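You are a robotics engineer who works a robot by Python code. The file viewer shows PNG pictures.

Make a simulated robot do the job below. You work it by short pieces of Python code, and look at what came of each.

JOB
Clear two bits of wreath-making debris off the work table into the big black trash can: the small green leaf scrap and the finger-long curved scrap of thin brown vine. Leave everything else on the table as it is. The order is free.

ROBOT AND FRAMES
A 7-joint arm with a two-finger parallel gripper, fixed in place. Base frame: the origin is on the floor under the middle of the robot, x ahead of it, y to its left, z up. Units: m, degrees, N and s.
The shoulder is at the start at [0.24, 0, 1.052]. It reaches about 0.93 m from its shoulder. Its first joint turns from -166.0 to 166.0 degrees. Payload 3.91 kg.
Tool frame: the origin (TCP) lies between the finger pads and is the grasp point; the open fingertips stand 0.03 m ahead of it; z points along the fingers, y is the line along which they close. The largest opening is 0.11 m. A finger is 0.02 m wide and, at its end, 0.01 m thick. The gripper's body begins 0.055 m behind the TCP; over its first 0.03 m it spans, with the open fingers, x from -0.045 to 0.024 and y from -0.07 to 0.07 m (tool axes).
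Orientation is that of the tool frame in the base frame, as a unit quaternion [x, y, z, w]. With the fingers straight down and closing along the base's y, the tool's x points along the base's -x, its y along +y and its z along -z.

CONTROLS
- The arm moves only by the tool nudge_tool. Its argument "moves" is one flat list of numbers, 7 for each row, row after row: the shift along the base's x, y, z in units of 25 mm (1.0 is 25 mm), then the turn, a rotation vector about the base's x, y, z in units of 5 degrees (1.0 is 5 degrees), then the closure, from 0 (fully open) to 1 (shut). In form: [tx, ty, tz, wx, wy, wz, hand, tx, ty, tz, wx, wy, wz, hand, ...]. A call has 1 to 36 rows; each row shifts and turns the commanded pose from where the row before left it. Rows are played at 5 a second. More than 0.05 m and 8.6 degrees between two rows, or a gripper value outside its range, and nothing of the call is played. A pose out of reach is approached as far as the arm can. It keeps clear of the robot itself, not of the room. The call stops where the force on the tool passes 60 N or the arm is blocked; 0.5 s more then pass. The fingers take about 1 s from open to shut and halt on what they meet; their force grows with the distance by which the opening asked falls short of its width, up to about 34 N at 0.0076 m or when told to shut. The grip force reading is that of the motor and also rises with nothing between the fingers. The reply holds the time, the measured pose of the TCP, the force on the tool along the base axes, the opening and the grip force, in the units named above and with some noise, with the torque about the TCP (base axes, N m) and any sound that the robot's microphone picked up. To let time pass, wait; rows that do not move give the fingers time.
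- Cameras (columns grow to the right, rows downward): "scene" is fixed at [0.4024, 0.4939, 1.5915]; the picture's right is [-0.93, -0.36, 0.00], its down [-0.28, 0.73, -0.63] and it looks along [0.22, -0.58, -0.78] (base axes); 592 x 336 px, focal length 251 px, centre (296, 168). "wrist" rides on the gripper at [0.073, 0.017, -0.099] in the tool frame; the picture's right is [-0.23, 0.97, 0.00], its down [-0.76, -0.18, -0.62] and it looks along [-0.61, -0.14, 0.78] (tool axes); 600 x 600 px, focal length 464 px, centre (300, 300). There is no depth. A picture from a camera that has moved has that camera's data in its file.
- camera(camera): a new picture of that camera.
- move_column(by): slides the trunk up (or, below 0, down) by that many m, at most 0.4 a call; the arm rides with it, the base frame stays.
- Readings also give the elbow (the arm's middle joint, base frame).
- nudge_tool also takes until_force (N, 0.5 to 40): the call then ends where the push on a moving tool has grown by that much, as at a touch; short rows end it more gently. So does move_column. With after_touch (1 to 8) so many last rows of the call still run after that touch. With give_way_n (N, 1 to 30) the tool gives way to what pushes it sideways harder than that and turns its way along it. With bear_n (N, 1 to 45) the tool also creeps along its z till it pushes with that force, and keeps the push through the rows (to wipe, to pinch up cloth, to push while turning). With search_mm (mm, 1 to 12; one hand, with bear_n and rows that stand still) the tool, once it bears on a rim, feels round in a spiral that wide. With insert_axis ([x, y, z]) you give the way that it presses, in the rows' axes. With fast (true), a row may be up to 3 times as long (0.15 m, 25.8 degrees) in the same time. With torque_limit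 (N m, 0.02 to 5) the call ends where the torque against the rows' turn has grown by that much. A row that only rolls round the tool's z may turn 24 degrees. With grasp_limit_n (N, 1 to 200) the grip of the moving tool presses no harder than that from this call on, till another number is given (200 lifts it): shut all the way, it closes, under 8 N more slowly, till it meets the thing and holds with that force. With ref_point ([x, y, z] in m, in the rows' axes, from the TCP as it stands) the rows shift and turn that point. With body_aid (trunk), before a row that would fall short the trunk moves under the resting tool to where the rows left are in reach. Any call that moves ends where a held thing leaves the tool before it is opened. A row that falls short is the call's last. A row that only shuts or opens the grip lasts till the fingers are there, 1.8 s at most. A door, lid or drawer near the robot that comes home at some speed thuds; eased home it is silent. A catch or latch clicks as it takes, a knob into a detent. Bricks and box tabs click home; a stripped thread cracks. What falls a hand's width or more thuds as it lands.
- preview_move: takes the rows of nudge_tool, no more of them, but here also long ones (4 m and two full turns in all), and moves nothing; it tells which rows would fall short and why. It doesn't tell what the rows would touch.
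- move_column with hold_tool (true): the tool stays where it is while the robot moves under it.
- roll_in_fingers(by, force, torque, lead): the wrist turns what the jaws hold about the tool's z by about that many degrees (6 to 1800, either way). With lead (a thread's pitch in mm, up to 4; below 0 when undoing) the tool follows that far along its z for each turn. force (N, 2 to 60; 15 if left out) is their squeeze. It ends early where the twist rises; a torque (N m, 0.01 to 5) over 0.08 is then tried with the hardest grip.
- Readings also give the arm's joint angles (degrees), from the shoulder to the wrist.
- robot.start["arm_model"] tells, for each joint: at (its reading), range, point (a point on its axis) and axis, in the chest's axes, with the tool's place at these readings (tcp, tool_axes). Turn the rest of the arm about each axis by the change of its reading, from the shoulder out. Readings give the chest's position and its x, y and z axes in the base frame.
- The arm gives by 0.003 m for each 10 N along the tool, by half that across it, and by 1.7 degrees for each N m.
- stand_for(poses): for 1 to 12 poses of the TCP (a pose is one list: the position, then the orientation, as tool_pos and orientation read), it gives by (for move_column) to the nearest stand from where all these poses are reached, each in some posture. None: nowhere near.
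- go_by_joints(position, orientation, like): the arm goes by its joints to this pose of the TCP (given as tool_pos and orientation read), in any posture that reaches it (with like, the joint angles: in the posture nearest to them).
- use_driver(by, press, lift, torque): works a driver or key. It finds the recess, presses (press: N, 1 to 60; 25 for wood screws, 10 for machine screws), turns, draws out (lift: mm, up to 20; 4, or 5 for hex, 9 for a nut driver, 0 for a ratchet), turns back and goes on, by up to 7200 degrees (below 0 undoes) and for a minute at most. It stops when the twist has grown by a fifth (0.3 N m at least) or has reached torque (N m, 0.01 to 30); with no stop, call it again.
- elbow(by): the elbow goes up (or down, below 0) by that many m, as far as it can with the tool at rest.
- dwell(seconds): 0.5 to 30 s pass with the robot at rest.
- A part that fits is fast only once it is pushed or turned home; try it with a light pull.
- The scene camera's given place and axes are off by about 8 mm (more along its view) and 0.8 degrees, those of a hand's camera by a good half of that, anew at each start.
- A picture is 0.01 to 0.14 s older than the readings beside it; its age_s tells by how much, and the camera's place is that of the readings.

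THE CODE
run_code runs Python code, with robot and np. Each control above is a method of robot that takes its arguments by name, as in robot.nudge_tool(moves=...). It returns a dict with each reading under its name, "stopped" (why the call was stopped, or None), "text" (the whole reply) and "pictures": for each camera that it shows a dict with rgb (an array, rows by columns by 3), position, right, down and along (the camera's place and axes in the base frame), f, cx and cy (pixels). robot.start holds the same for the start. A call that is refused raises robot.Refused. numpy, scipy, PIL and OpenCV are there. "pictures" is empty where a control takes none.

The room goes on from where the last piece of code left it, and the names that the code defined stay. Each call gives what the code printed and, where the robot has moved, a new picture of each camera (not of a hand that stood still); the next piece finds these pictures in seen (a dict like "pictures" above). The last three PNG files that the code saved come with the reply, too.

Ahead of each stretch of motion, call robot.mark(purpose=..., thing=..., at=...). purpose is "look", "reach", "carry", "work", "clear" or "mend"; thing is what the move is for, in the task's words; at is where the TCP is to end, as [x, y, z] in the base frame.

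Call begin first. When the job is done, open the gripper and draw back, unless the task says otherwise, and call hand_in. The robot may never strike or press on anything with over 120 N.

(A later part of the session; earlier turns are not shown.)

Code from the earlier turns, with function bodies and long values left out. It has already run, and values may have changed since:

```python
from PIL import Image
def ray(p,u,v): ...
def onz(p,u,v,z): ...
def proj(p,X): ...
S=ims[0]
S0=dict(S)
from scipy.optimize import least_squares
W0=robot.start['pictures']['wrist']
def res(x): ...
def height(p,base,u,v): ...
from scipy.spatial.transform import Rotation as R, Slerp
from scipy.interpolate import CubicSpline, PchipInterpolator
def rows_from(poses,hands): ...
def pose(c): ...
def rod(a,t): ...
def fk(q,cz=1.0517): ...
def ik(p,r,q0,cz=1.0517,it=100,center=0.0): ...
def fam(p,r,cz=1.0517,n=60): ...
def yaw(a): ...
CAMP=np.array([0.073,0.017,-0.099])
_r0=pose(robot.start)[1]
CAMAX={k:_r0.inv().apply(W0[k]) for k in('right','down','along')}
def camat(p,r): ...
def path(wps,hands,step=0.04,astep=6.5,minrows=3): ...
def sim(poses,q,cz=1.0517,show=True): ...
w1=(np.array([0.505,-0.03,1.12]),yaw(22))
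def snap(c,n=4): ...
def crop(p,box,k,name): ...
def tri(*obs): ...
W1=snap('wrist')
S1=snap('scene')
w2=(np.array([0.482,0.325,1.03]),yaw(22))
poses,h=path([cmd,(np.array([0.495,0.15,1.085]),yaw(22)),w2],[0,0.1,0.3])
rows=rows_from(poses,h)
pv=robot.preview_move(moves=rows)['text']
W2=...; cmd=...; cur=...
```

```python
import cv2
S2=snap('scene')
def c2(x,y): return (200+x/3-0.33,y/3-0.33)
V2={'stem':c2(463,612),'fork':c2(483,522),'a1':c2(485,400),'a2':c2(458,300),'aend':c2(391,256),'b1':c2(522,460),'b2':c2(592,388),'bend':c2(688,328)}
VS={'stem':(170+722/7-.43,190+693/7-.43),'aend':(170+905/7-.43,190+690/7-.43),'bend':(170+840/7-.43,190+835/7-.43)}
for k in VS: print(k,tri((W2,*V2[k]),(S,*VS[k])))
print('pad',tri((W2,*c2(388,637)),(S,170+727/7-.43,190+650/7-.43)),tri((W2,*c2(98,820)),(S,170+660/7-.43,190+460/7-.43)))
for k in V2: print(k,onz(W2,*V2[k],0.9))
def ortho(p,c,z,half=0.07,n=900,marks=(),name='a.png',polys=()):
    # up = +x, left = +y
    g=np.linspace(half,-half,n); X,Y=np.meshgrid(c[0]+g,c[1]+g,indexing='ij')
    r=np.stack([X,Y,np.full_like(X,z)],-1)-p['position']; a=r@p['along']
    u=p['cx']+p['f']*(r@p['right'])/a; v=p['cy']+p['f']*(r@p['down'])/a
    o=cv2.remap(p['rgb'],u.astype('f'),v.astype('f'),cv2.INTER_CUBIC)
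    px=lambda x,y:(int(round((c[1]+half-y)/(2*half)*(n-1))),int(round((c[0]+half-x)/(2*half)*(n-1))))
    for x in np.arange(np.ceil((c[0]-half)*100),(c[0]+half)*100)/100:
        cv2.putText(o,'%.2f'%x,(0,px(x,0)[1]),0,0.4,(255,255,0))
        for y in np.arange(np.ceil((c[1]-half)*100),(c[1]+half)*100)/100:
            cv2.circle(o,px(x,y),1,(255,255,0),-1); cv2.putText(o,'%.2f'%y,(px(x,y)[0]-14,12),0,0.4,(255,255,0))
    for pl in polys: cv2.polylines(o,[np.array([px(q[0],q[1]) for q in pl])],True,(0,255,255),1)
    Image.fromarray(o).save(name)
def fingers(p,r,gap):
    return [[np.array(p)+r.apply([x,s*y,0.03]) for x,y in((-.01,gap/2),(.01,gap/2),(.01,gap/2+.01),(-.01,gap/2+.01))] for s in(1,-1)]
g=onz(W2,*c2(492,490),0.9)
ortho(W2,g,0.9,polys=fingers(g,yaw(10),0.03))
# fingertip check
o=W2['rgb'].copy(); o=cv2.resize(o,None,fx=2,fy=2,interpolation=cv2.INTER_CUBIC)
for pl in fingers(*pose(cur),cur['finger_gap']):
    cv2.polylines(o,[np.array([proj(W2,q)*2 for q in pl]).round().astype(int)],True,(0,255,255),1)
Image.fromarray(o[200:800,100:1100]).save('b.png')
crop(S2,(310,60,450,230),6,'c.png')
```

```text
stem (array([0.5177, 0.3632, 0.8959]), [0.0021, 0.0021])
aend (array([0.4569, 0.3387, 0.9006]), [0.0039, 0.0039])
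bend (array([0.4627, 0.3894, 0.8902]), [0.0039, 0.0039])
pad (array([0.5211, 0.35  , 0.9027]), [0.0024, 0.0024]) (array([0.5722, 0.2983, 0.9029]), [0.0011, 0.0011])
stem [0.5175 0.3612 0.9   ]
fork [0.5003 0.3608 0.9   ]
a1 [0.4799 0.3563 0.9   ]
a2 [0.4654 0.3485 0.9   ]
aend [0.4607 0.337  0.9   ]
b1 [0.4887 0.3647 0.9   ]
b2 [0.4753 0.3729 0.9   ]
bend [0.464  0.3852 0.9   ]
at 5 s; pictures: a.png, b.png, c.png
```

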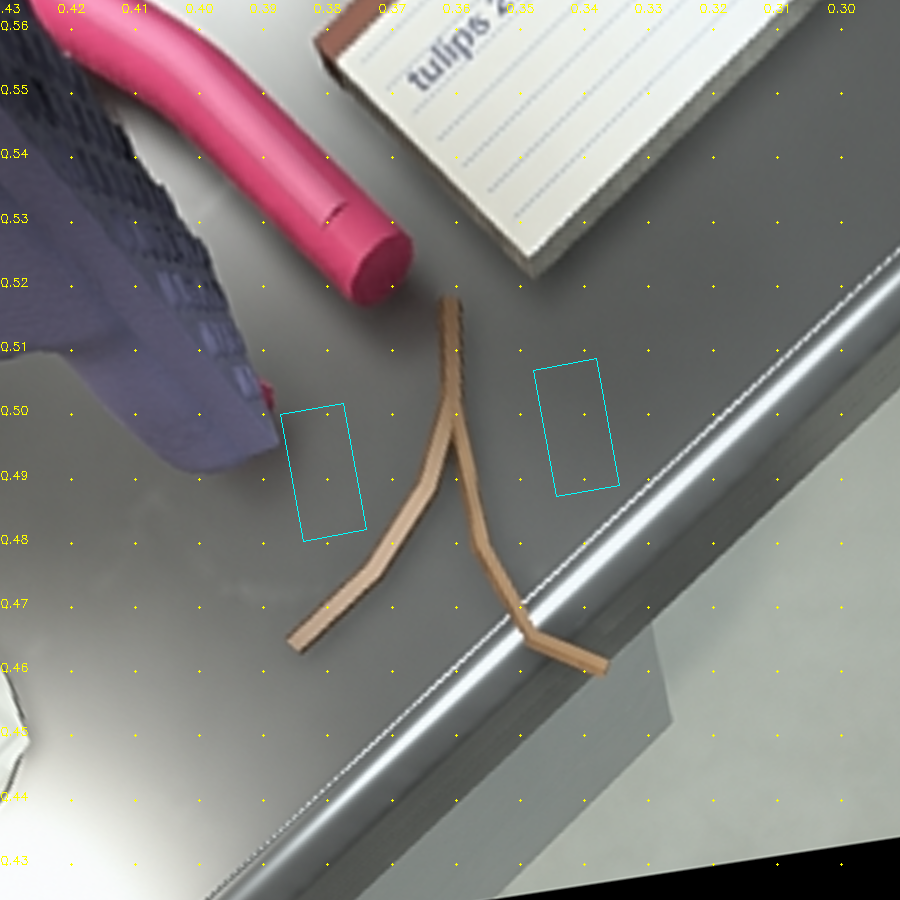

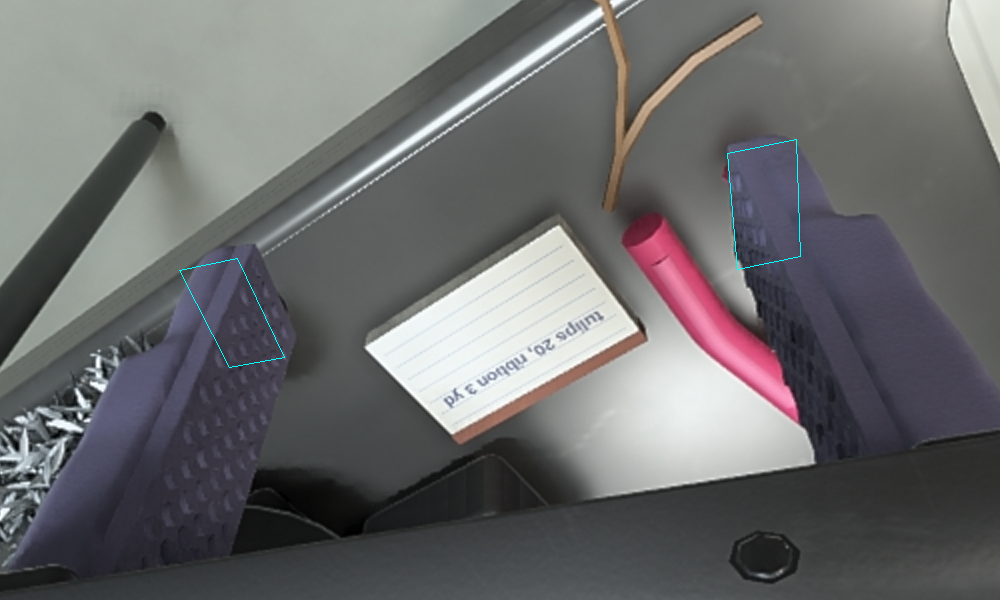

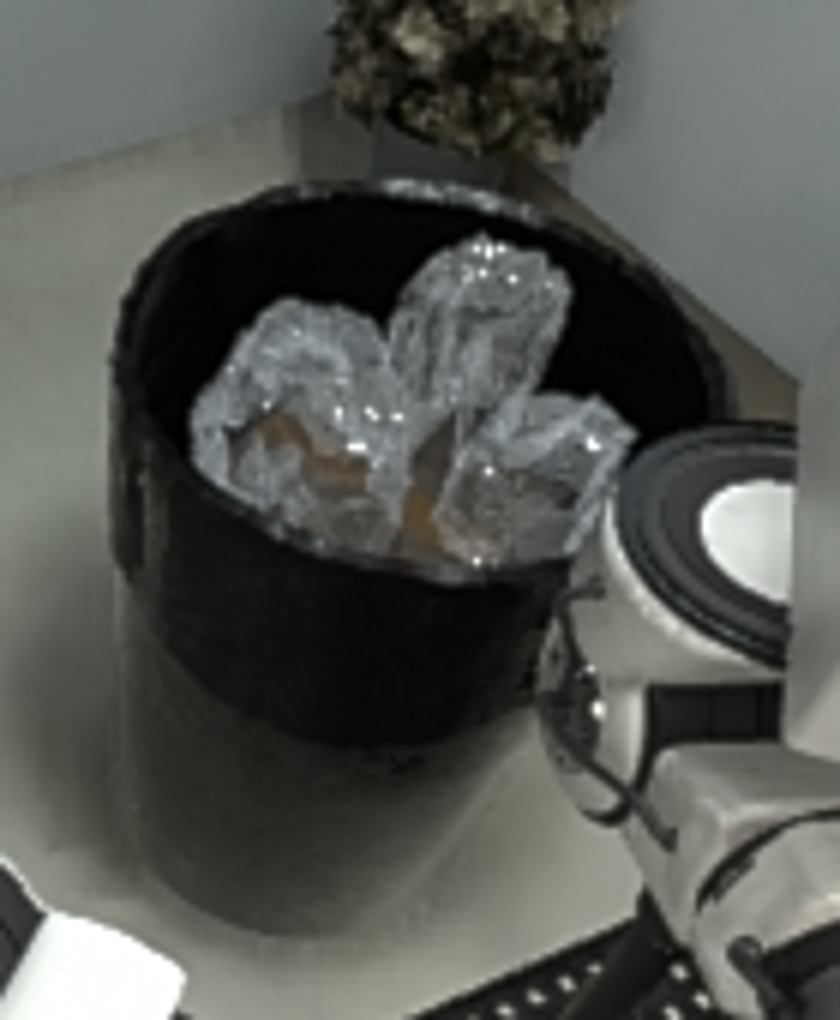

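```python
def clo(g): return 1-g/0.11
for a in (0,4,8,12):
    w3=(np.array([0.499,0.361,0.958]),yaw(a))
    poses,h=path([cmd,w3],[0.3,clo(0.024)],step=0.025)
    rows=rows_from(poses,h)
    print(a,robot.preview_move(moves=rows+[0,0,-1.4,0,0,0,clo(0.024)])['text'])
```

```text
0 would fall short: row 6, 7 (row 6: joint 6, 7 at its end (1 is at the shoulder); short by 0.006 m and 2.0 degrees; another posture of the arm reaches the last pose; with body_aid the robot looks for a place from which the rows are in reach)
4 every row is in reach
8 every row is in reach
12 every row is in reach
at 5 s; pictures: scene, wrist
```

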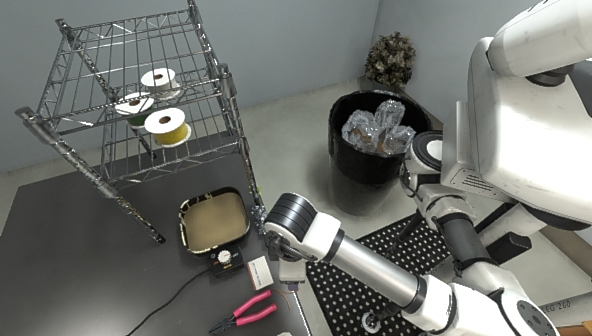

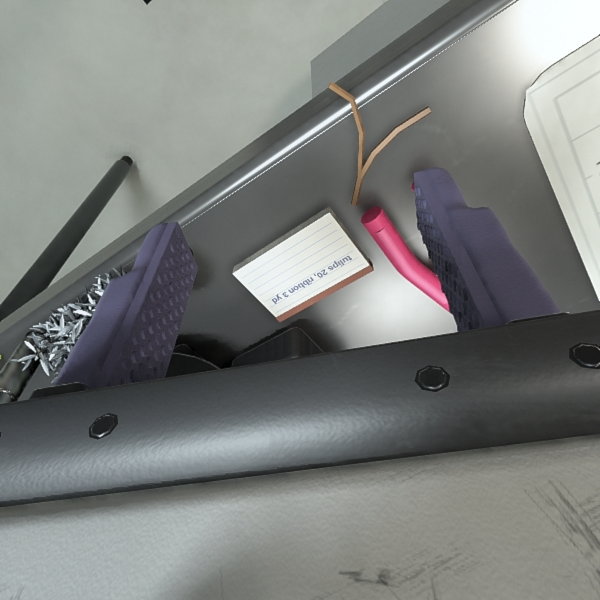

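```python
w3=(np.array([0.499,0.361,0.958]),yaw(7))
poses,h=path([cmd,w3],[0.45,clo(0.023)],step=0.025)
robot.mark(purpose='reach',thing='scrap of thin brown vine',at=[0.499,0.361,0.928])
cur=robot.nudge_tool(moves=rows_from(poses,h)); print(cur['text']); cmd=poses[-1]
W3=snap('wrist'); crop(W3,(150,30,450,330),4,'a.png')
```

```text
clock: 6.9
tool_pos: [0.4994, 0.361, 0.9576]
orientation: [-0.06, 0.998, 0.0, 0.001]
ft_force: [0.5, -0.4, 0.7]
ft_torque: [-0.04, 0.02, 0.01]
finger_gap: 0.0224
grip_force: 0.0
joint angles: [-111.2, 96.9, 77.7, 112.5, 78.8, 98.4, 170.1]
elbow: [0.1432, 0.3442, 1.1028]
joints allow a turn about the tool's z of: [0.0, -150.0]
trunk travel left (down, up): [-0.567, 0.116]
chest position: [0.1395, 0.0017, 1.0511]
chest axes: [[1.0, 0.0, 0.0], [0.0, 1.0, 0.0001], [0.0, -0.0001, 1.0]]
at 7 s; pictures: scene, wrist, a.png
```

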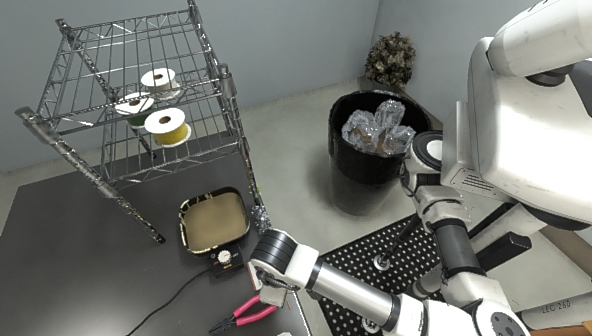

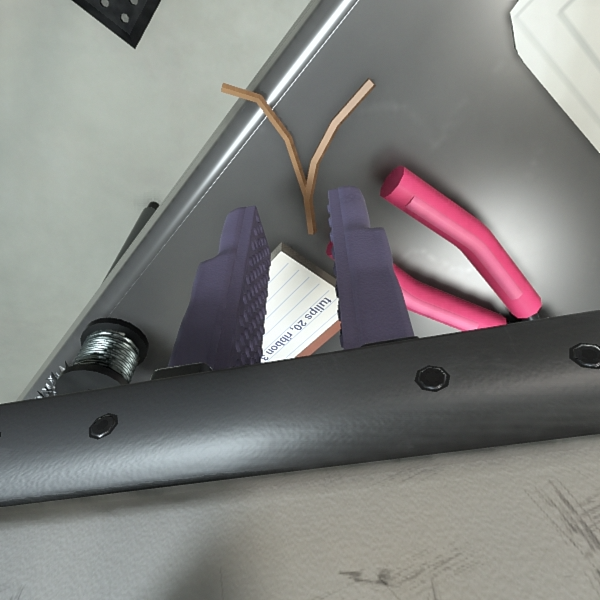

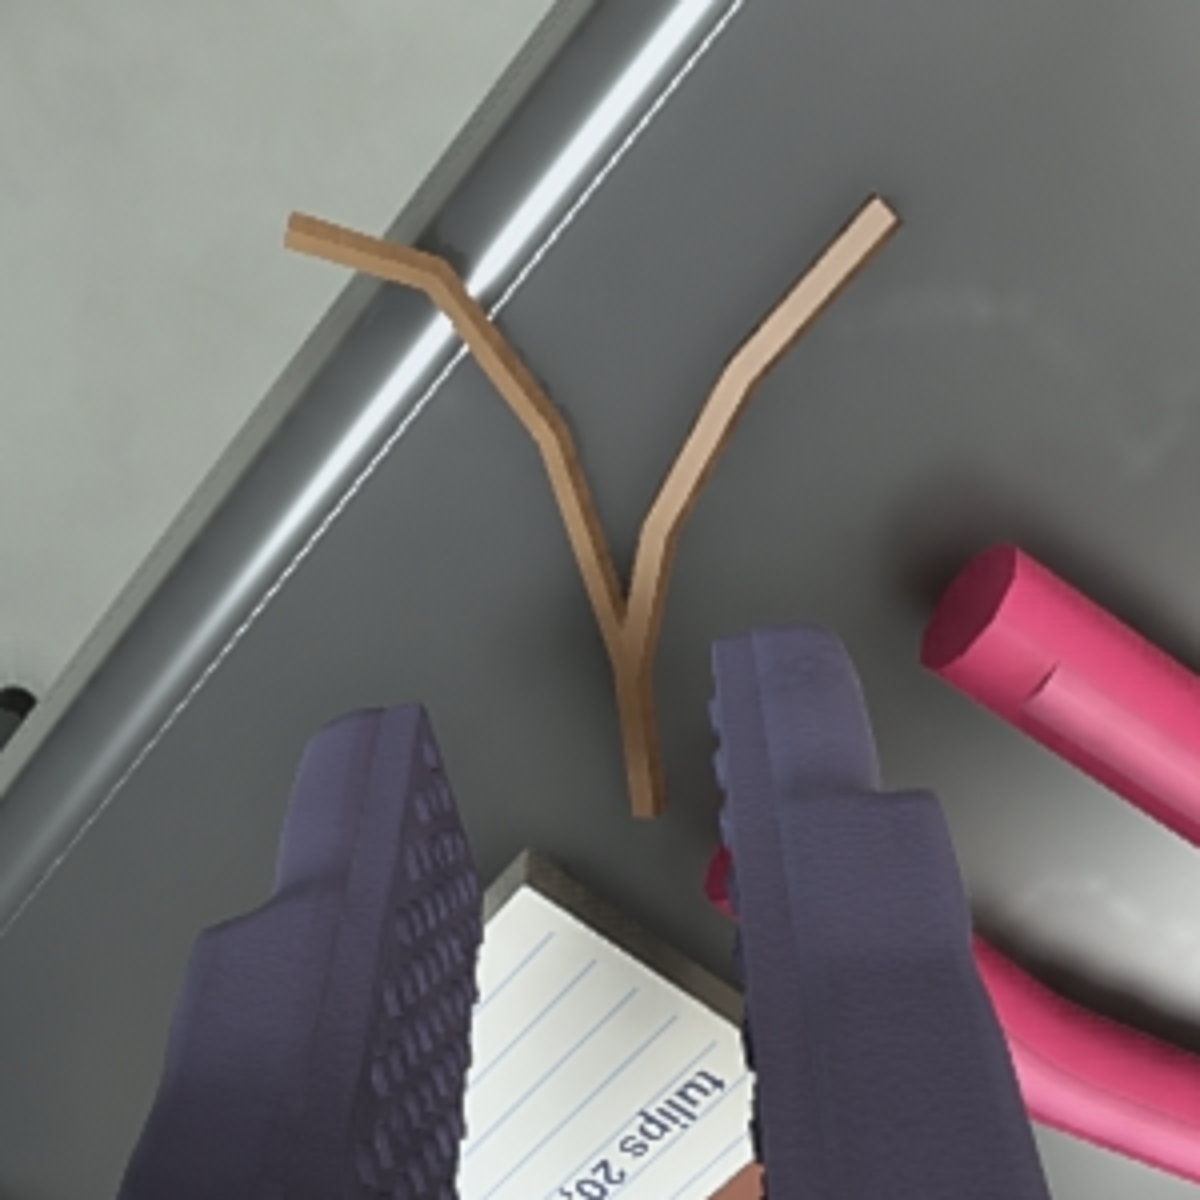

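```python
def c3(x,y): return (150+x/4-.375,30+y/4-.375)
V3={'stem':c3(648,812),'a1':c3(556,440),'a2':c3(436,274),'aend':c3(290,230),'b1':c3(657,532),'b2':c3(741,374),'bend':c3(890,207),'pad':c3(526,884),'padb':c3(528,850)}
V2['pad']=c2(388,637);V2['padb']=c2(388,622)
for k in V3: print(k,tri((W2,*V2[k]),(W3,*V3[k])))
def toolof(W):
    M=np.array([W[k] for k in('right','down','along')]);C=np.array([CAMAX[k] for k in('right','down','along')])
    r=R.align_vectors(M,C)[0]; return W['position']-r.apply(CAMP0),r
CAMP0=np.mean([pose(cur)[1].inv().apply(W3['position']-pose(cur)[0]),_r0.inv().apply(W0['position']-pose(robot.start)[0])],0);print(CAMP0)
def corr(W,x):
    p,r=toolof(W); d=dict(W); dr=R.from_rotvec(r.apply(x[3:6]))
    d['position']=W['position']+r.apply(x[:3])
    for k in('right','down','along'): d[k]=dr.apply(W[k])
    return d
FP=[(W3,.0224,-1,1,(255,205.6)),(W3,.0224,1,1,(327.9,189.9)),(W2,.0771,-1,1,(177.5,222.5)),(W2,.0771,1,1,(414,172.5)),(W1,.1099,-1,1,(132,232)),(W1,.1099,1,1,(469,160.5)),(W1,.1099,-1,-1,(155,277)),(W1,.1099,1,-1,(470,217)),(W2,.0771,-1,-1,(198,267))]
def res(x):
    r=list(x[:3]/0.003)+list(np.degrees(x[3:6])/0.35)+[x[6]/0.002,x[7]/0.002,x[8]/0.001]
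    for W,g,s,e,uv in FP:
        p,rr=toolof(W); r+=list((proj(corr(W,x),p+rr.apply([e*(0.01+x[6]),s*(g/2+x[8]),0.03+x[7]]))-uv)/1.5)
    a,b=corr(W2,x),corr(W3,x)
    for k in V3:
        X,_=tri((a,*V2[k]),(b,*V3[k])); r+=list((proj(a,X)-V2[k])/1.5)+list((proj(b,X)-V3[k])/1.5)
    return r
f=least_squares(res,np.zeros(9),x_scale=0.001);CX=f.x;print(CX,f.cost)
a,b=corr(W2,CX),corr(W3,CX)
for k in V3: print(k,tri((a,*V2[k]),(b,*V3[k])))
ortho(b,[0.499,0.361],0.897,half=0.05,polys=fingers(*cmd,0.0224))
```

```text
stem (array([0.5243, 0.3639, 0.8851]), [0.0004, 0.0004])
a1 (array([0.4847, 0.359 , 0.8843]), [0.0002, 0.0002])
a2 (array([0.4688, 0.3505, 0.8857]), [0.0002, 0.0002])
aend (array([0.4643, 0.3384, 0.884 ]), [0.0002, 0.0002])
b1 (array([0.4933, 0.3675, 0.8867]), [0.0001, 0.0001])
b2 (array([0.4793, 0.3761, 0.8872]), [0.0001, 0.0001])
bend (array([0.4674, 0.3895, 0.8858]), [0.0001, 0.0001])
pad (array([0.5304, 0.3504, 0.8875]), [0.0005, 0.0005])
padb (array([0.53  , 0.3505, 0.8817]), [0.0007, 0.0007])
[ 0.0728  0.0183 -0.0974]
[ 0.0009  0.0003 -0.0061  0.0032  0.0033 -0.0037 -0.0005  0.0027  0.0004] 6.381121305019342
stem (array([0.5238, 0.3637, 0.8891]), [0.0002, 0.0002])
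a1 (array([0.4839, 0.3586, 0.8879]), [0.0001, 0.0001])
a2 (array([0.4679, 0.35  , 0.8894]), [0.0001, 0.0001])
aend (array([0.4633, 0.3377, 0.8879]), [0.0001, 0.0001])
b1 (array([0.4926, 0.3672, 0.8903]), [0.0, 0.0])
b2 (array([0.4785, 0.3759, 0.8904]), [0.0002, 0.0002])
bend (array([0.4666, 0.3896, 0.8883]), [0.0, 0.0])
pad (array([0.5299, 0.35  , 0.8917]), [0.0003, 0.0003])
padb (array([0.5295, 0.3502, 0.8858]), [0.0005, 0.0005])
at 7 s; pictures: a.png
```

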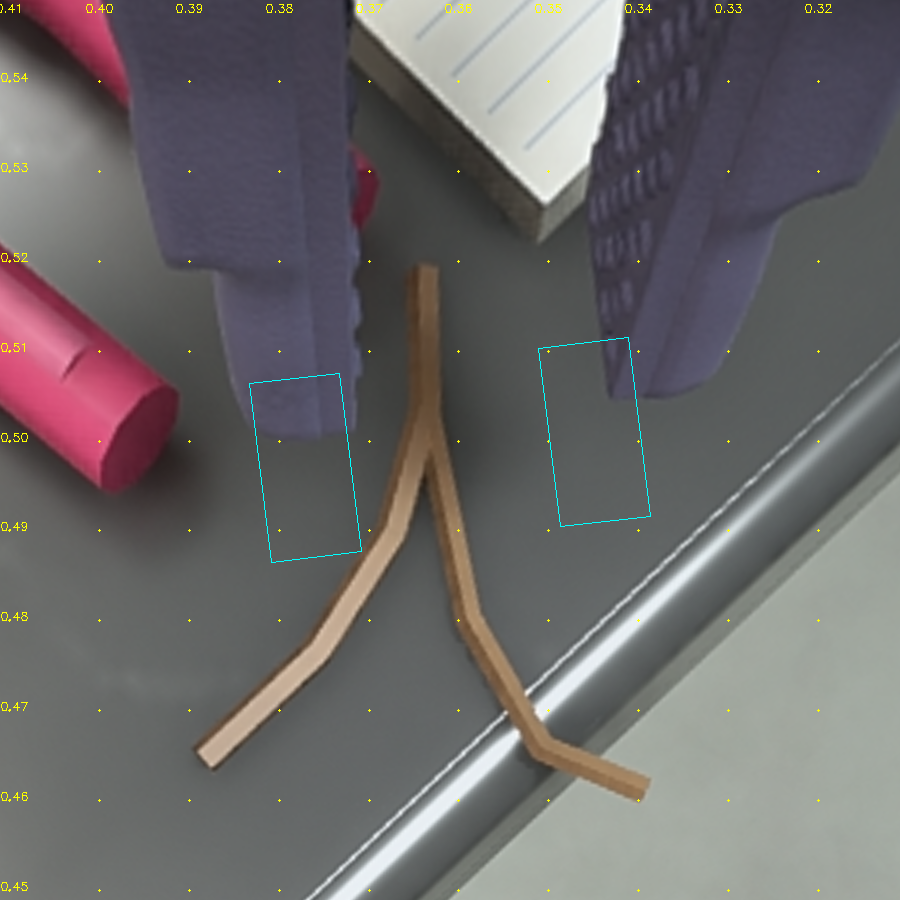

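```python
hh=clo(0.023)
wp=[cmd,(np.array([0.5035,0.3635,0.945]),yaw(7)),(np.array([0.505,0.364,0.934]),yaw(7))]+[(np.array([0.505,0.364,z]),yaw(7)) for z in np.arange(0.930,0.905,-0.002)]
cur=robot.nudge_tool(moves=rows_from(wp,[hh]*30),until_force=2.0); print(cur['text'])
W4=snap('wrist'); crop(W4,(150,50,450,350),4,'a.png')
```

```text
clock: 10.3
tool_pos: [0.5048, 0.3638, 0.918]
orientation: [-0.061, 0.998, 0.0, 0.001]
ft_force: [-0.7, -0.1, 0.1]
ft_torque: [0.01, 0.06, -0.01]
finger_gap: 0.0224
grip_force: 0.1
joint angles: [-110.7, 94.2, 81.9, 113.0, 83.0, 95.6, 170.0]
elbow: [0.1464, 0.3472, 1.0824]
joints allow a turn about the tool's z of: [0.0, -240.0]
trunk travel left (down, up): [-0.566, 0.116]
chest position: [0.1394, 0.0017, 1.051]
chest axes: [[1.0, 0.0, 0.0001], [0.0, 1.0, 0.0], [-0.0001, 0.0, 1.0]]
stopped in row 12: the force on the tool changed by as much as was asked; the commanded pose now lies on the row's line, as far along as the tool got
at 10 s; pictures: scene, wrist, a.png
```

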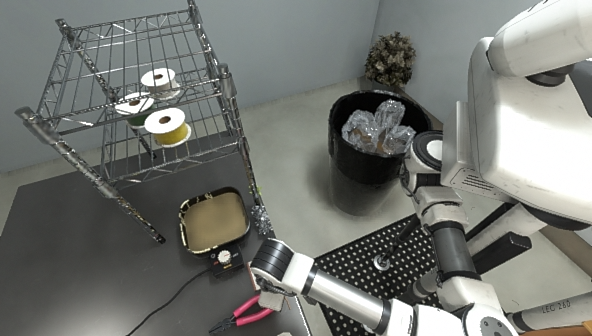

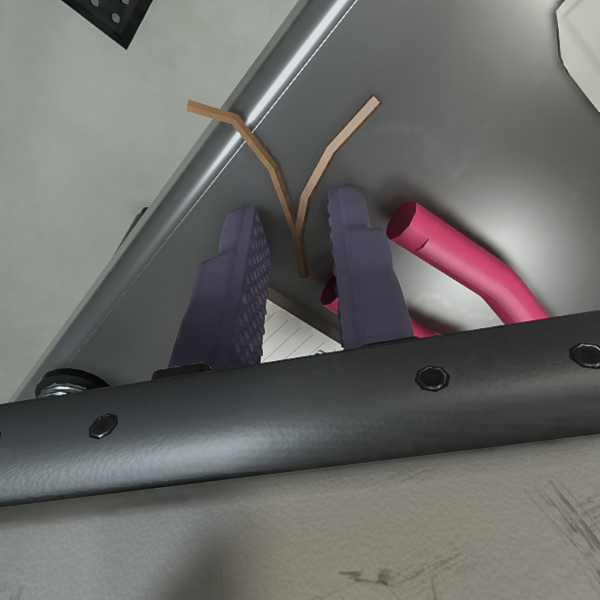

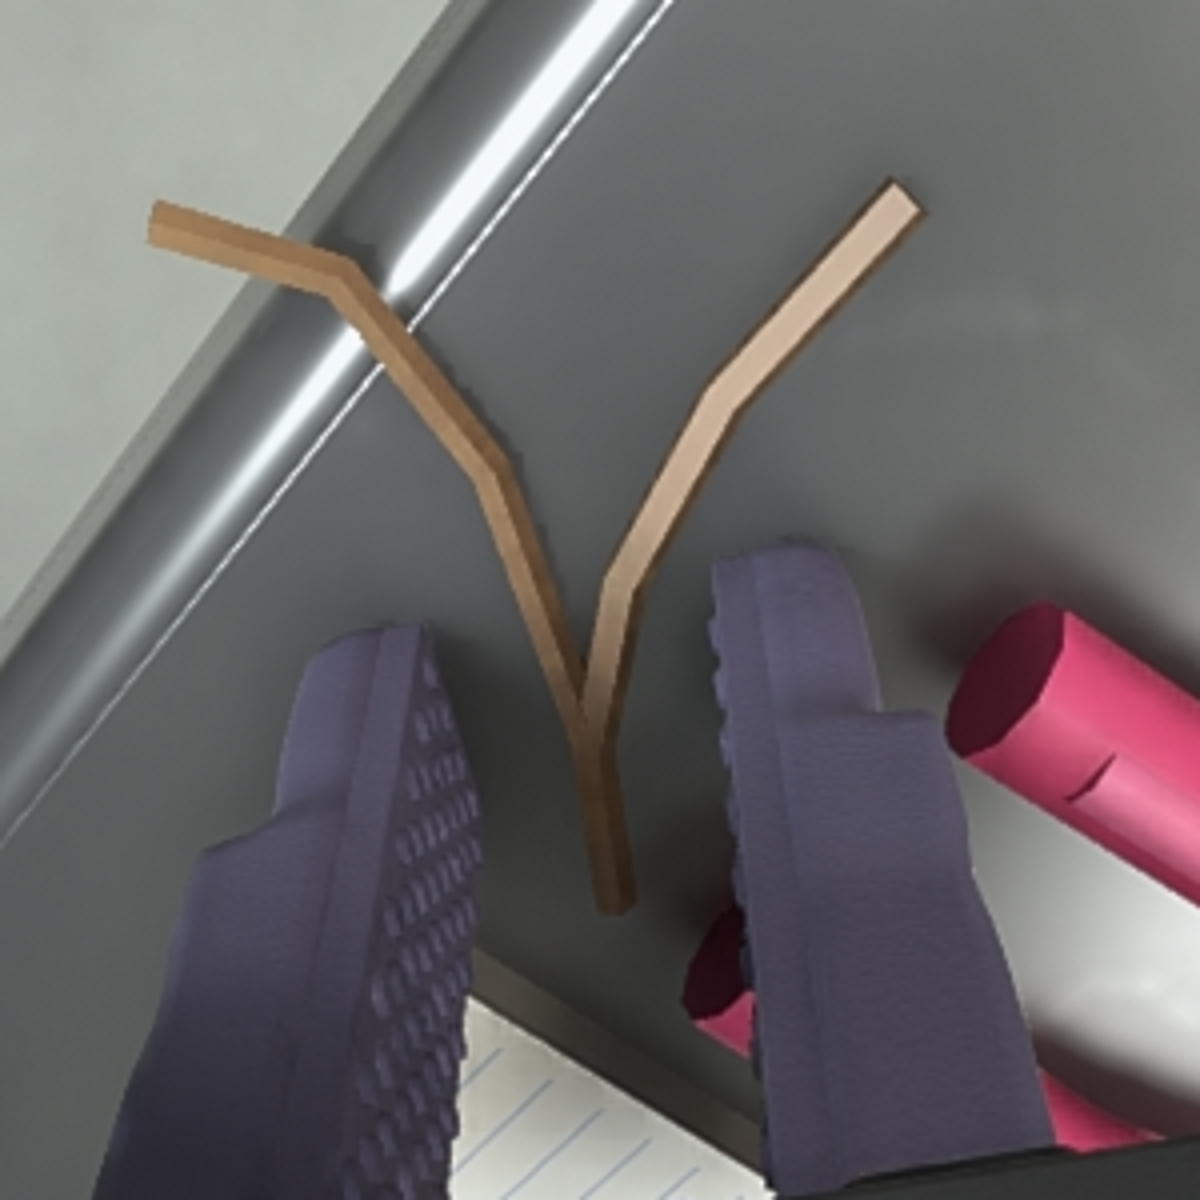

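```python
cur=robot.nudge_tool(moves=[0,0,0,0,0,0,1],grasp_limit_n=14); print(cur['text'])
W5=snap('wrist'); crop(W5,(150,50,450,350),4,'a.png')
```

```text
clock: 11.7
tool_pos: [0.5048, 0.3638, 0.918]
orientation: [-0.061, 0.998, 0.0, 0.001]
ft_force: [0.1, -0.3, 0.0]
mean force: [-0.07, 0.03, 0.08]
ft_torque: [0.02, -0.02, 0.0]
finger_gap: 0.0
grip_force: 12.7
joint angles: [-110.7, 94.2, 81.9, 113.0, 83.0, 95.6, 170.0]
elbow: [0.1464, 0.3472, 1.0824]
joints allow a turn about the tool's z of: [0.0, -240.0]
trunk travel left (down, up): [-0.566, 0.116]
chest position: [0.1395, 0.0017, 1.0511]
chest axes: [[1.0, 0.0, 0.0], [0.0, 1.0, 0.0], [0.0, 0.0, 1.0]]
at 13 s; pictures: scene, wrist, a.png
```

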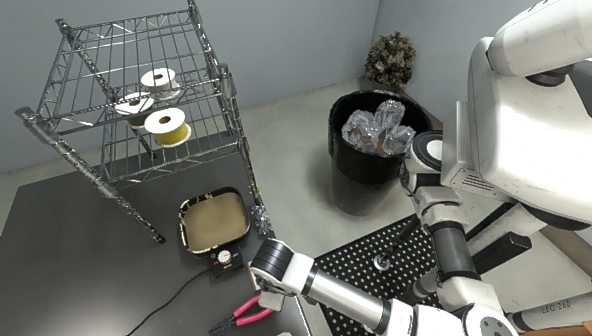

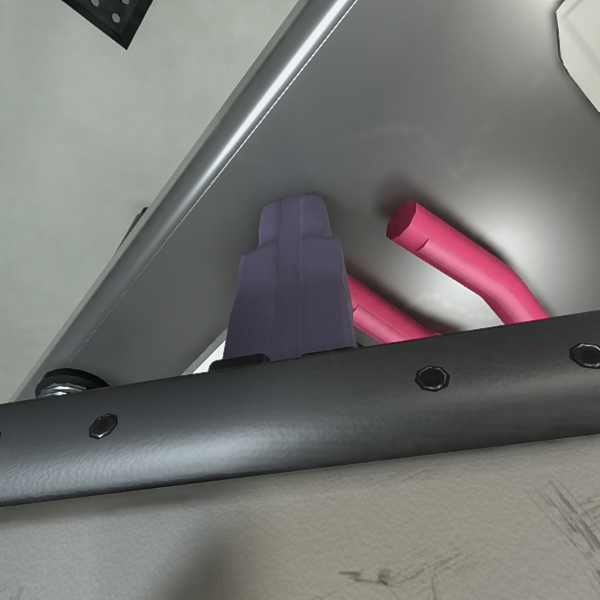

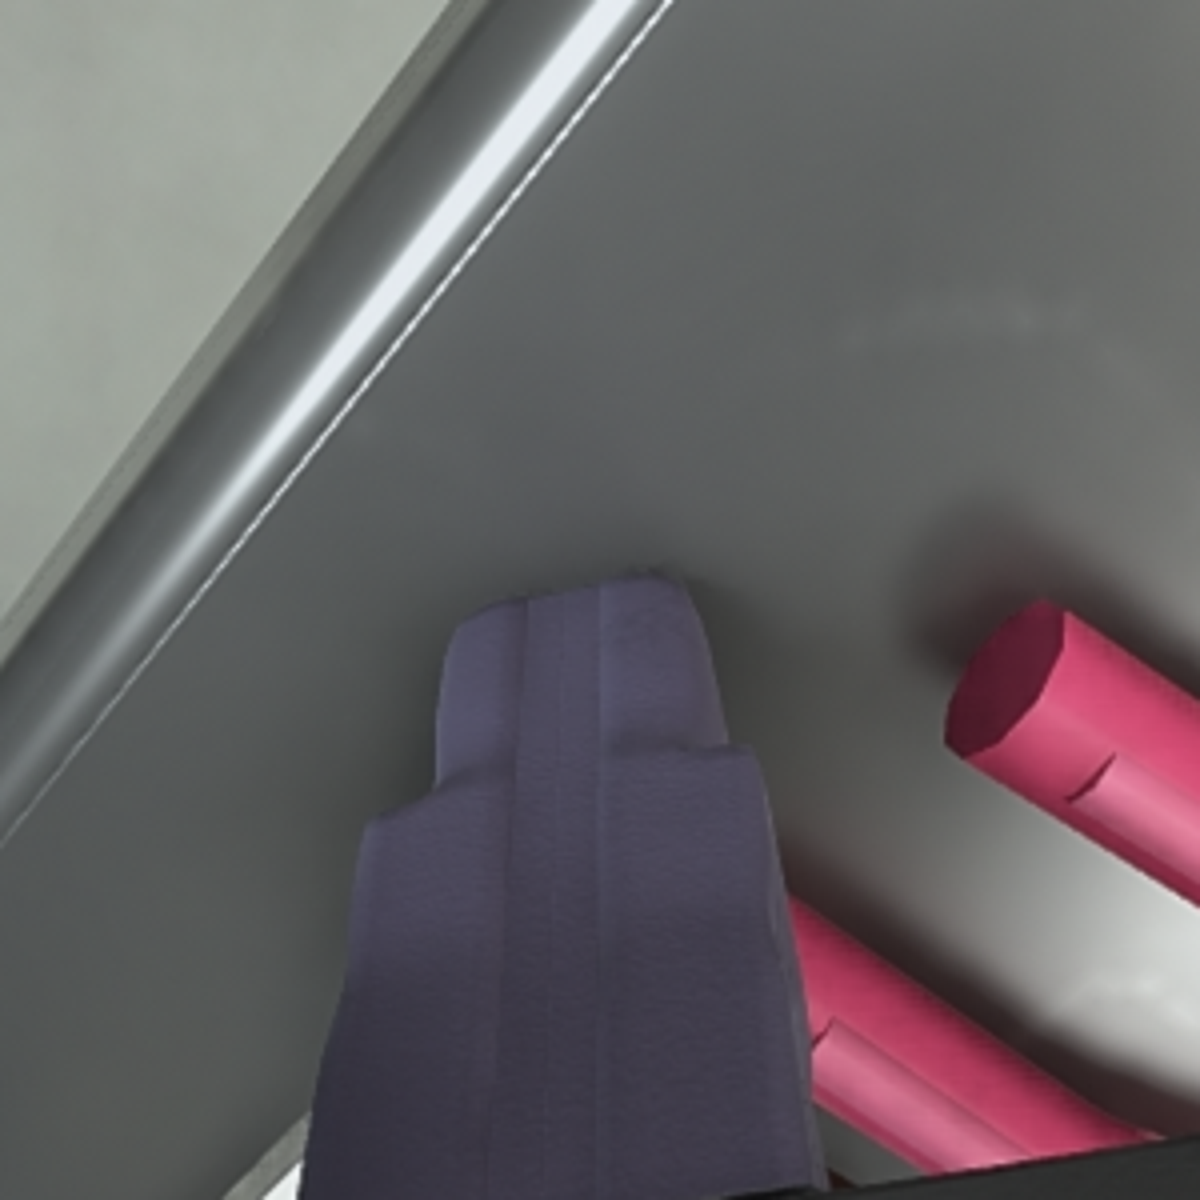

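```python
S5=snap('scene',12)
print(robot.camera(camera='scene')['text'])
Image.fromarray(S5['rgb']).resize((592*3,336*3),Image.LANCZOS).save('a.png')
def nd(A,B):
    a=A['rgb'].astype(float);b=B['rgb'].astype(float); g=np.median((a+5)/(b+5),axis=(0,1)); return np.abs(a-b*g).max(-1)
d=np.minimum(np.minimum(nd(S5,S0),nd(S5,S1)),nd(S5,S2))
Image.fromarray((d*8).clip(0,255).astype('uint8')).resize((592*3,336*3),Image.NEAREST).save('b.png')
Image.fromarray((nd(W5,W4)*8).clip(0,255).astype('uint8')).save('c.png')
```

```text
taken
at 13 s; pictures: a.png, b.png, c.png
```

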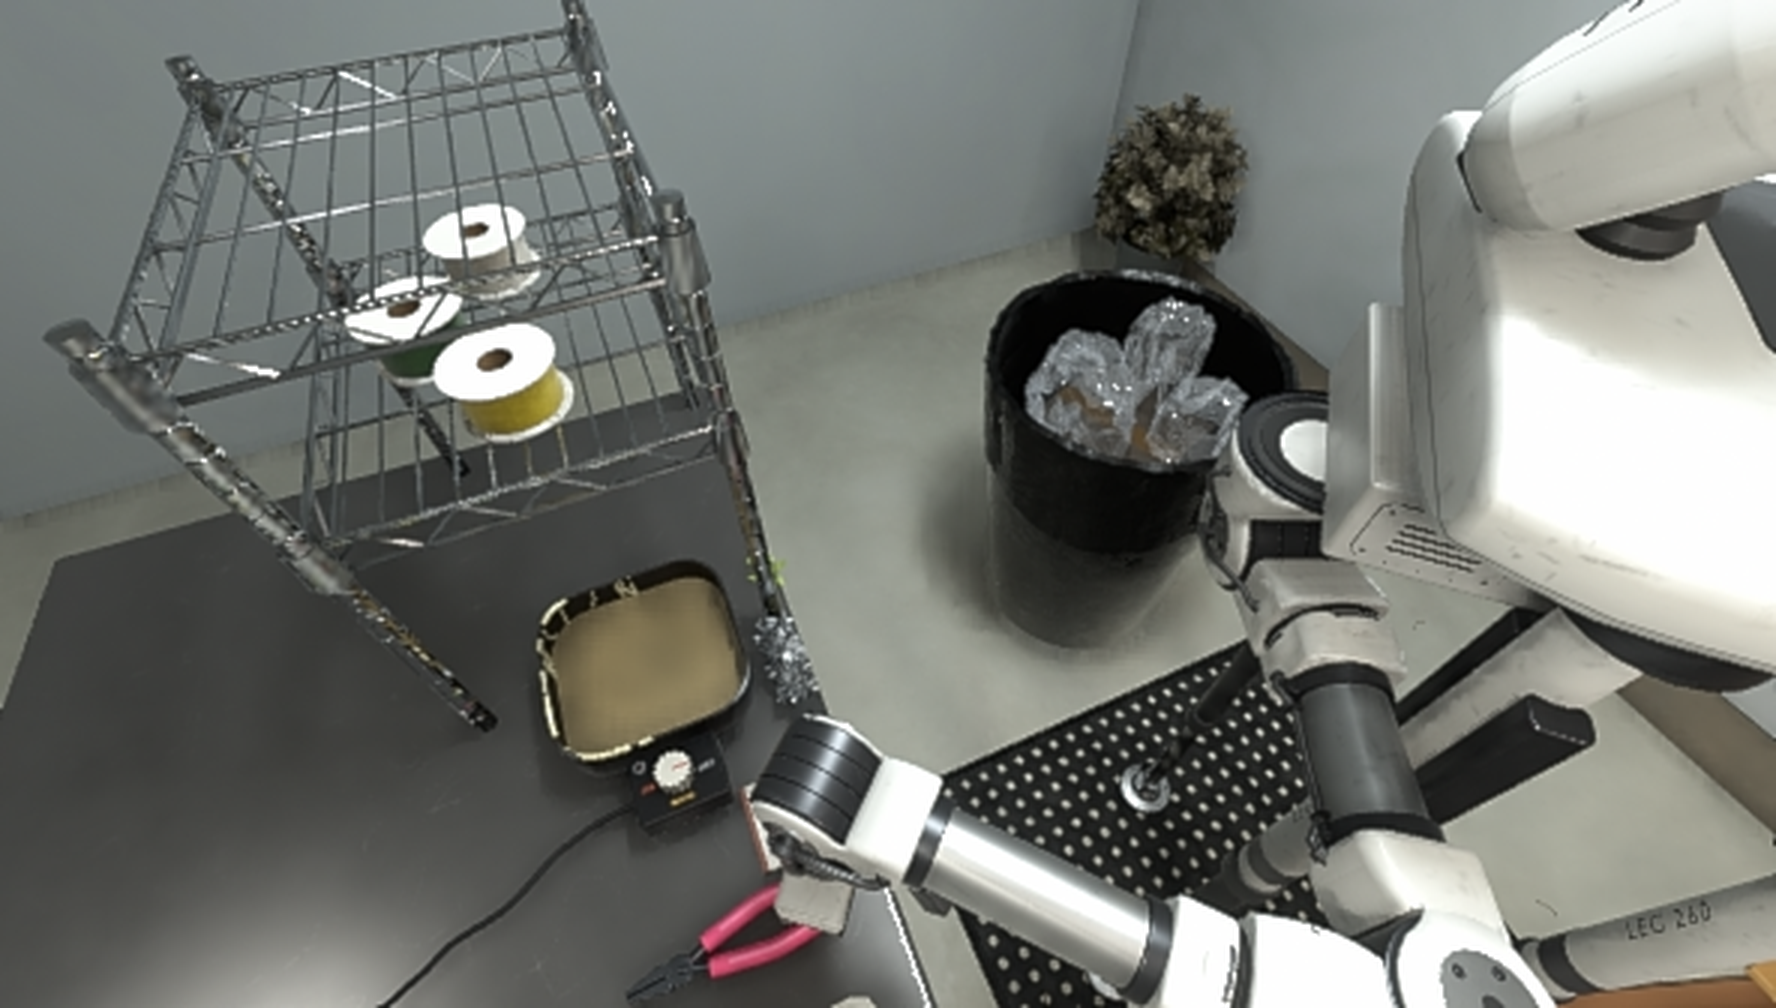

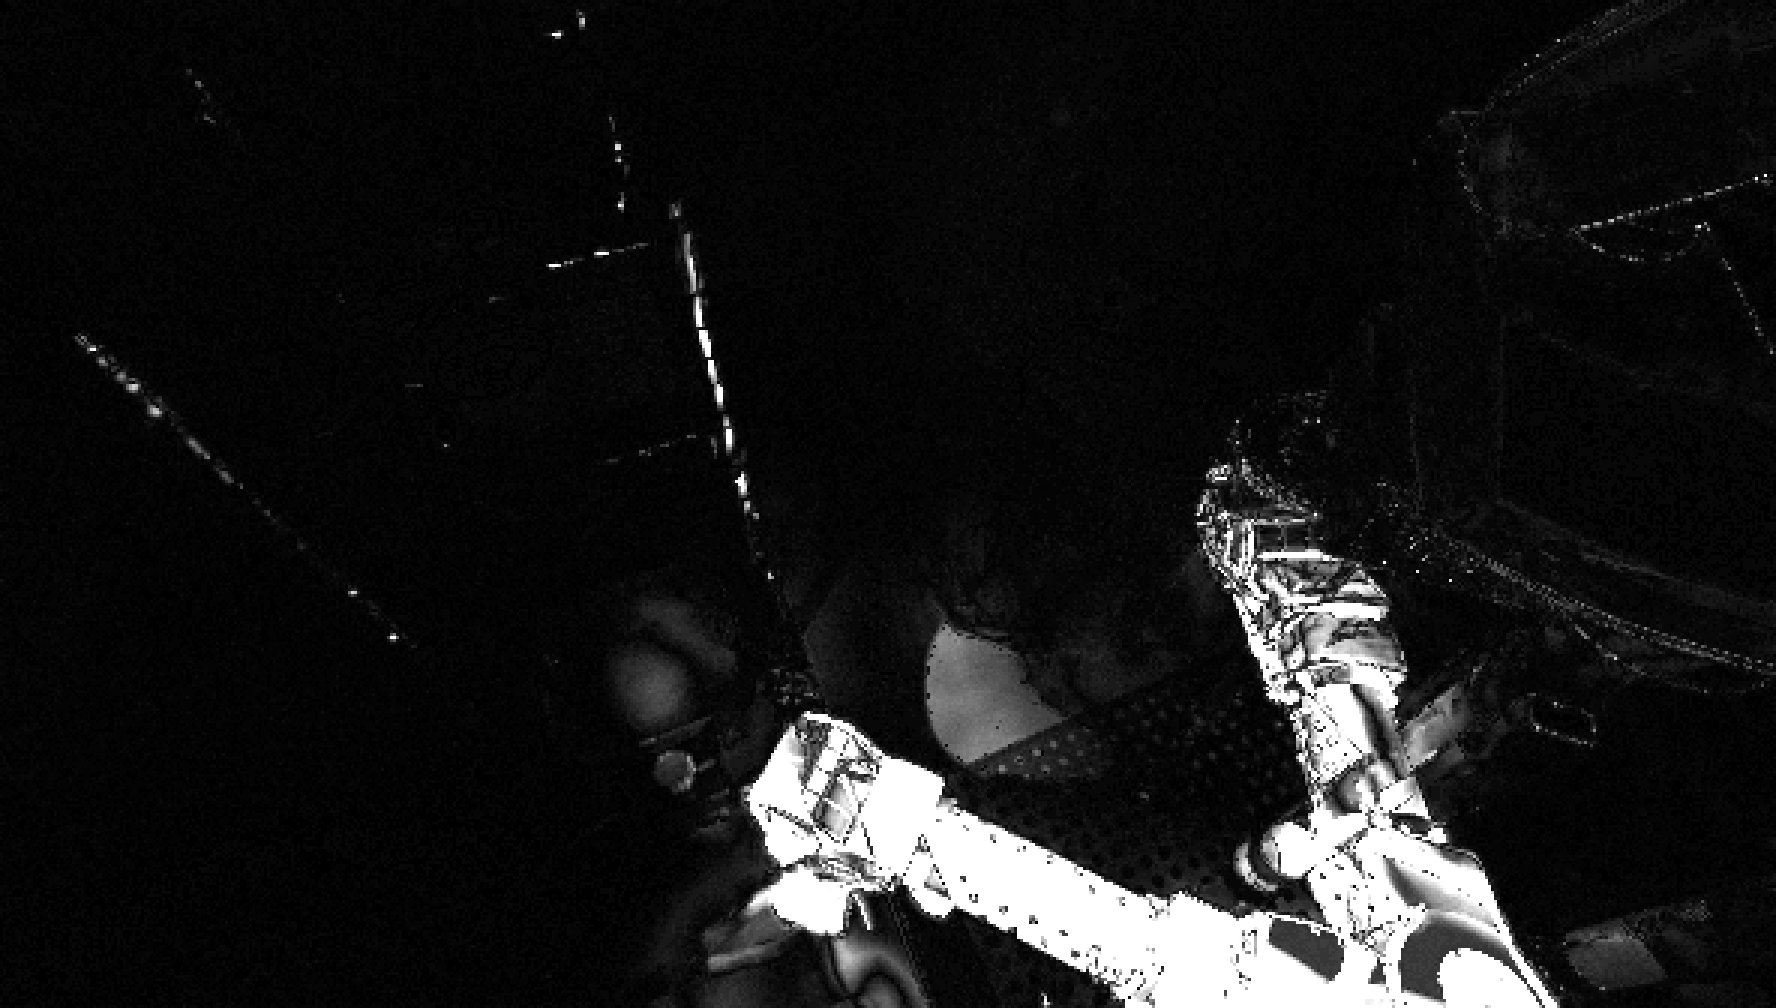

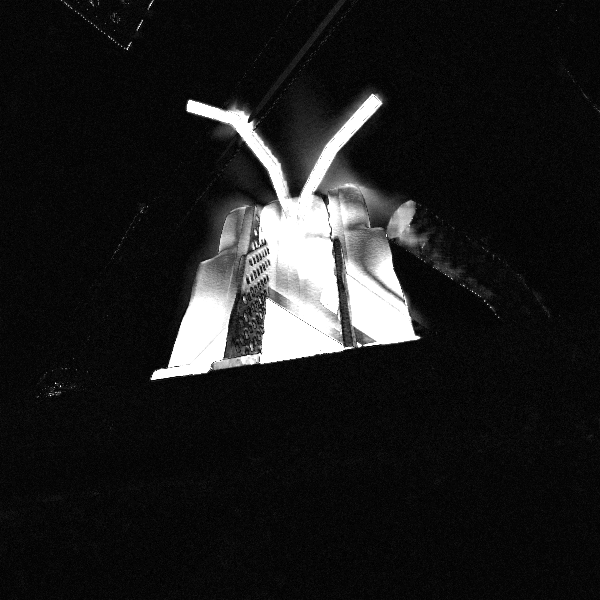

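```python
box=(325,305,385,336)
A=np.vstack([np.array(Image.fromarray(P_['rgb']).crop(box).resize((60*16,31*16),Image.BICUBIC)) for P_ in (S0,S5)])
Image.fromarray(((A/255.)**0.7*255).astype('uint8')).save('a.png')
print(S5['rgb'][329:336,346:352,0].astype(int)-S0['rgb'][329:336,346:352,0])
print(S5['rgb'][329:336,346:352,2].astype(int)-S0['rgb'][329:336,346:352,2])
print('spot',onz(S,348.5,334,0.012),'foot1',onz(S,371,323,0.02),'foot2',onz(S,382,263,0.02),'foot3',onz(S,424,337,0.02),'matcorner',onz(S,302,264,0.01),onz(W5,128,49,0.01))
X=onz(S,348.5,334,0.012)
for a in(0,45,90,135,180,-45,-90):
    print(a,robot.stand_for(poses=[list(map(float,X+[0,0,0.03]))+list(map(float,yaw(a).as_quat()))])['text'])
```

```text
[[  3   3   6   4   3   4]
 [  5  -5   2   5   3   3]
 [  0 -16 -10   3   3   3]
 [  5   3 -29   5   5   3]
 [  5   2 -38   4   4   4]
 [  6 -11 -64 -25  -6   3]
 [  4   5 -18  -9   4   5]]
[[  4   3   6   4   4   4]
 [  5  -5   2   5   3   4]
 [  1 -16 -11   2   4   4]
 [  6   3 -28   6   5   4]
 [  7   3 -38   5   6   4]
 [  7 -10 -62 -25  -7   4]
 [  5   7 -17  -8   5   5]]
spot [0.1958 0.2593 0.012 ] foot1 [0.0957 0.1686 0.02  ] foot2 [ 0.0906 -0.1728  0.02  ] foot3 [-0.1738  0.1322  0.02  ] matcorner [0.5498 0.0065 0.01  ] [0.5769 0.0243 0.01  ]
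0 by: None
45 by: None
90 by: None
135 by: None
180 by: None
-45 by: None
-90 by: None
at 13 s; pictures: scene, wrist, a.png
```

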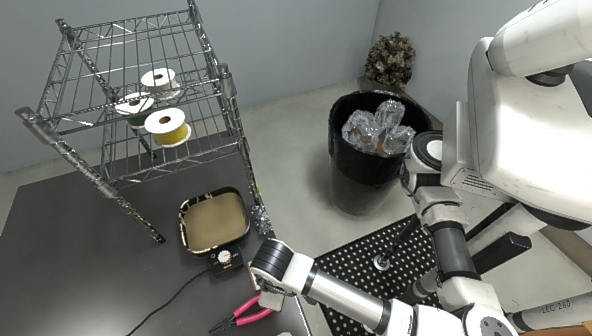

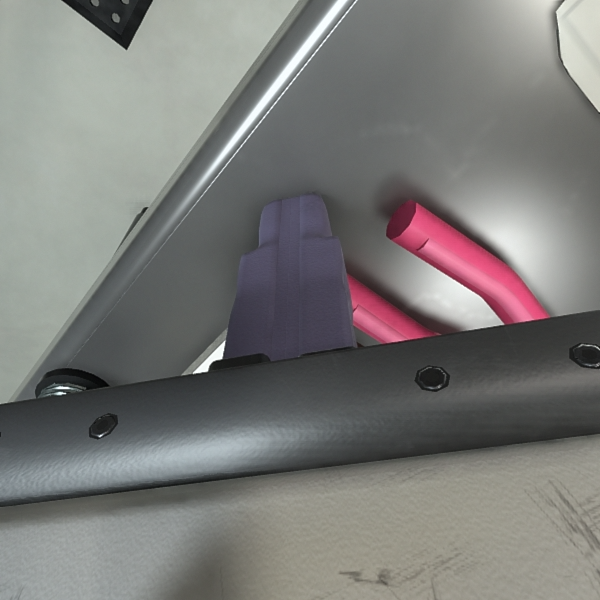

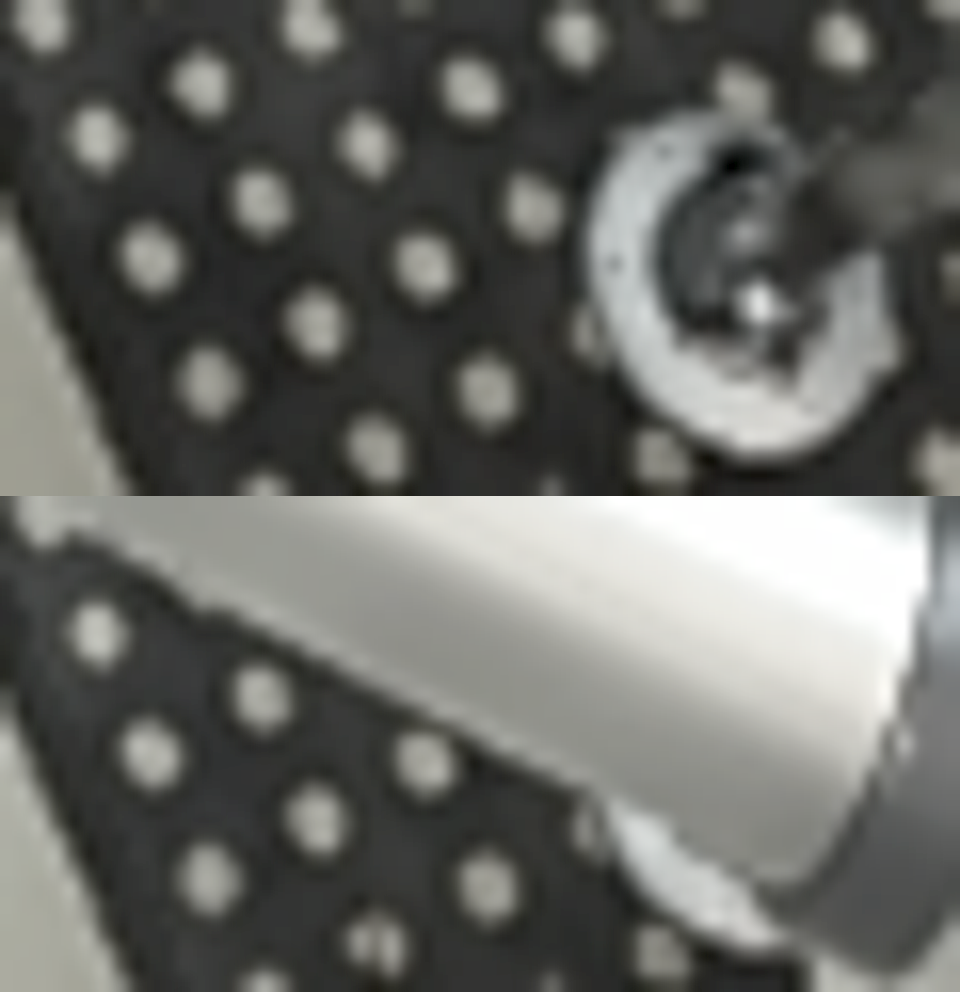

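```python
def sf(*ps): 
    r=robot.stand_for(poses=[list(map(float,p))+list(map(float,q.as_quat())) for p,q in ps]); return r['text']
for xy in((0.21,0.28),(0.25,0.33),(0.35,0.3)):
    for z in(0.04,0.07,0.1,0.15,0.25):
        print(xy,z,[sf(((*xy,z),yaw(a))) for a in(45,135)])
```

```text
(0.21, 0.28) 0.04 ['by: None', 'by: None']
(0.21, 0.28) 0.07 ['by: None', 'by: None']
(0.21, 0.28) 0.1 ['by: None', 'by: None']
(0.21, 0.28) 0.15 ['by: None', 'by: None']
(0.21, 0.28) 0.25 ['by: None', 'by: None']
(0.25, 0.33) 0.04 ['by: None', 'by: -0.3']
(0.25, 0.33) 0.07 ['by: None', 'by: -0.3']
(0.25, 0.33) 0.1 ['by: None', 'by: -0.3']
(0.25, 0.33) 0.15 ['by: None', 'by: -0.3']
(0.25, 0.33) 0.25 ['by: None', 'by: -0.2']
(0.35, 0.3) 0.04 ['by: None', 'by: -0.4']
(0.35, 0.3) 0.07 ['by: None', 'by: -0.3']
(0.35, 0.3) 0.1 ['by: None', 'by: -0.3']
(0.35, 0.3) 0.15 ['by: None', 'by: -0.3']
(0.35, 0.3) 0.25 ['by: 0.0', 'by: -0.2']
at 13 s; pictures: scene, wrist
```

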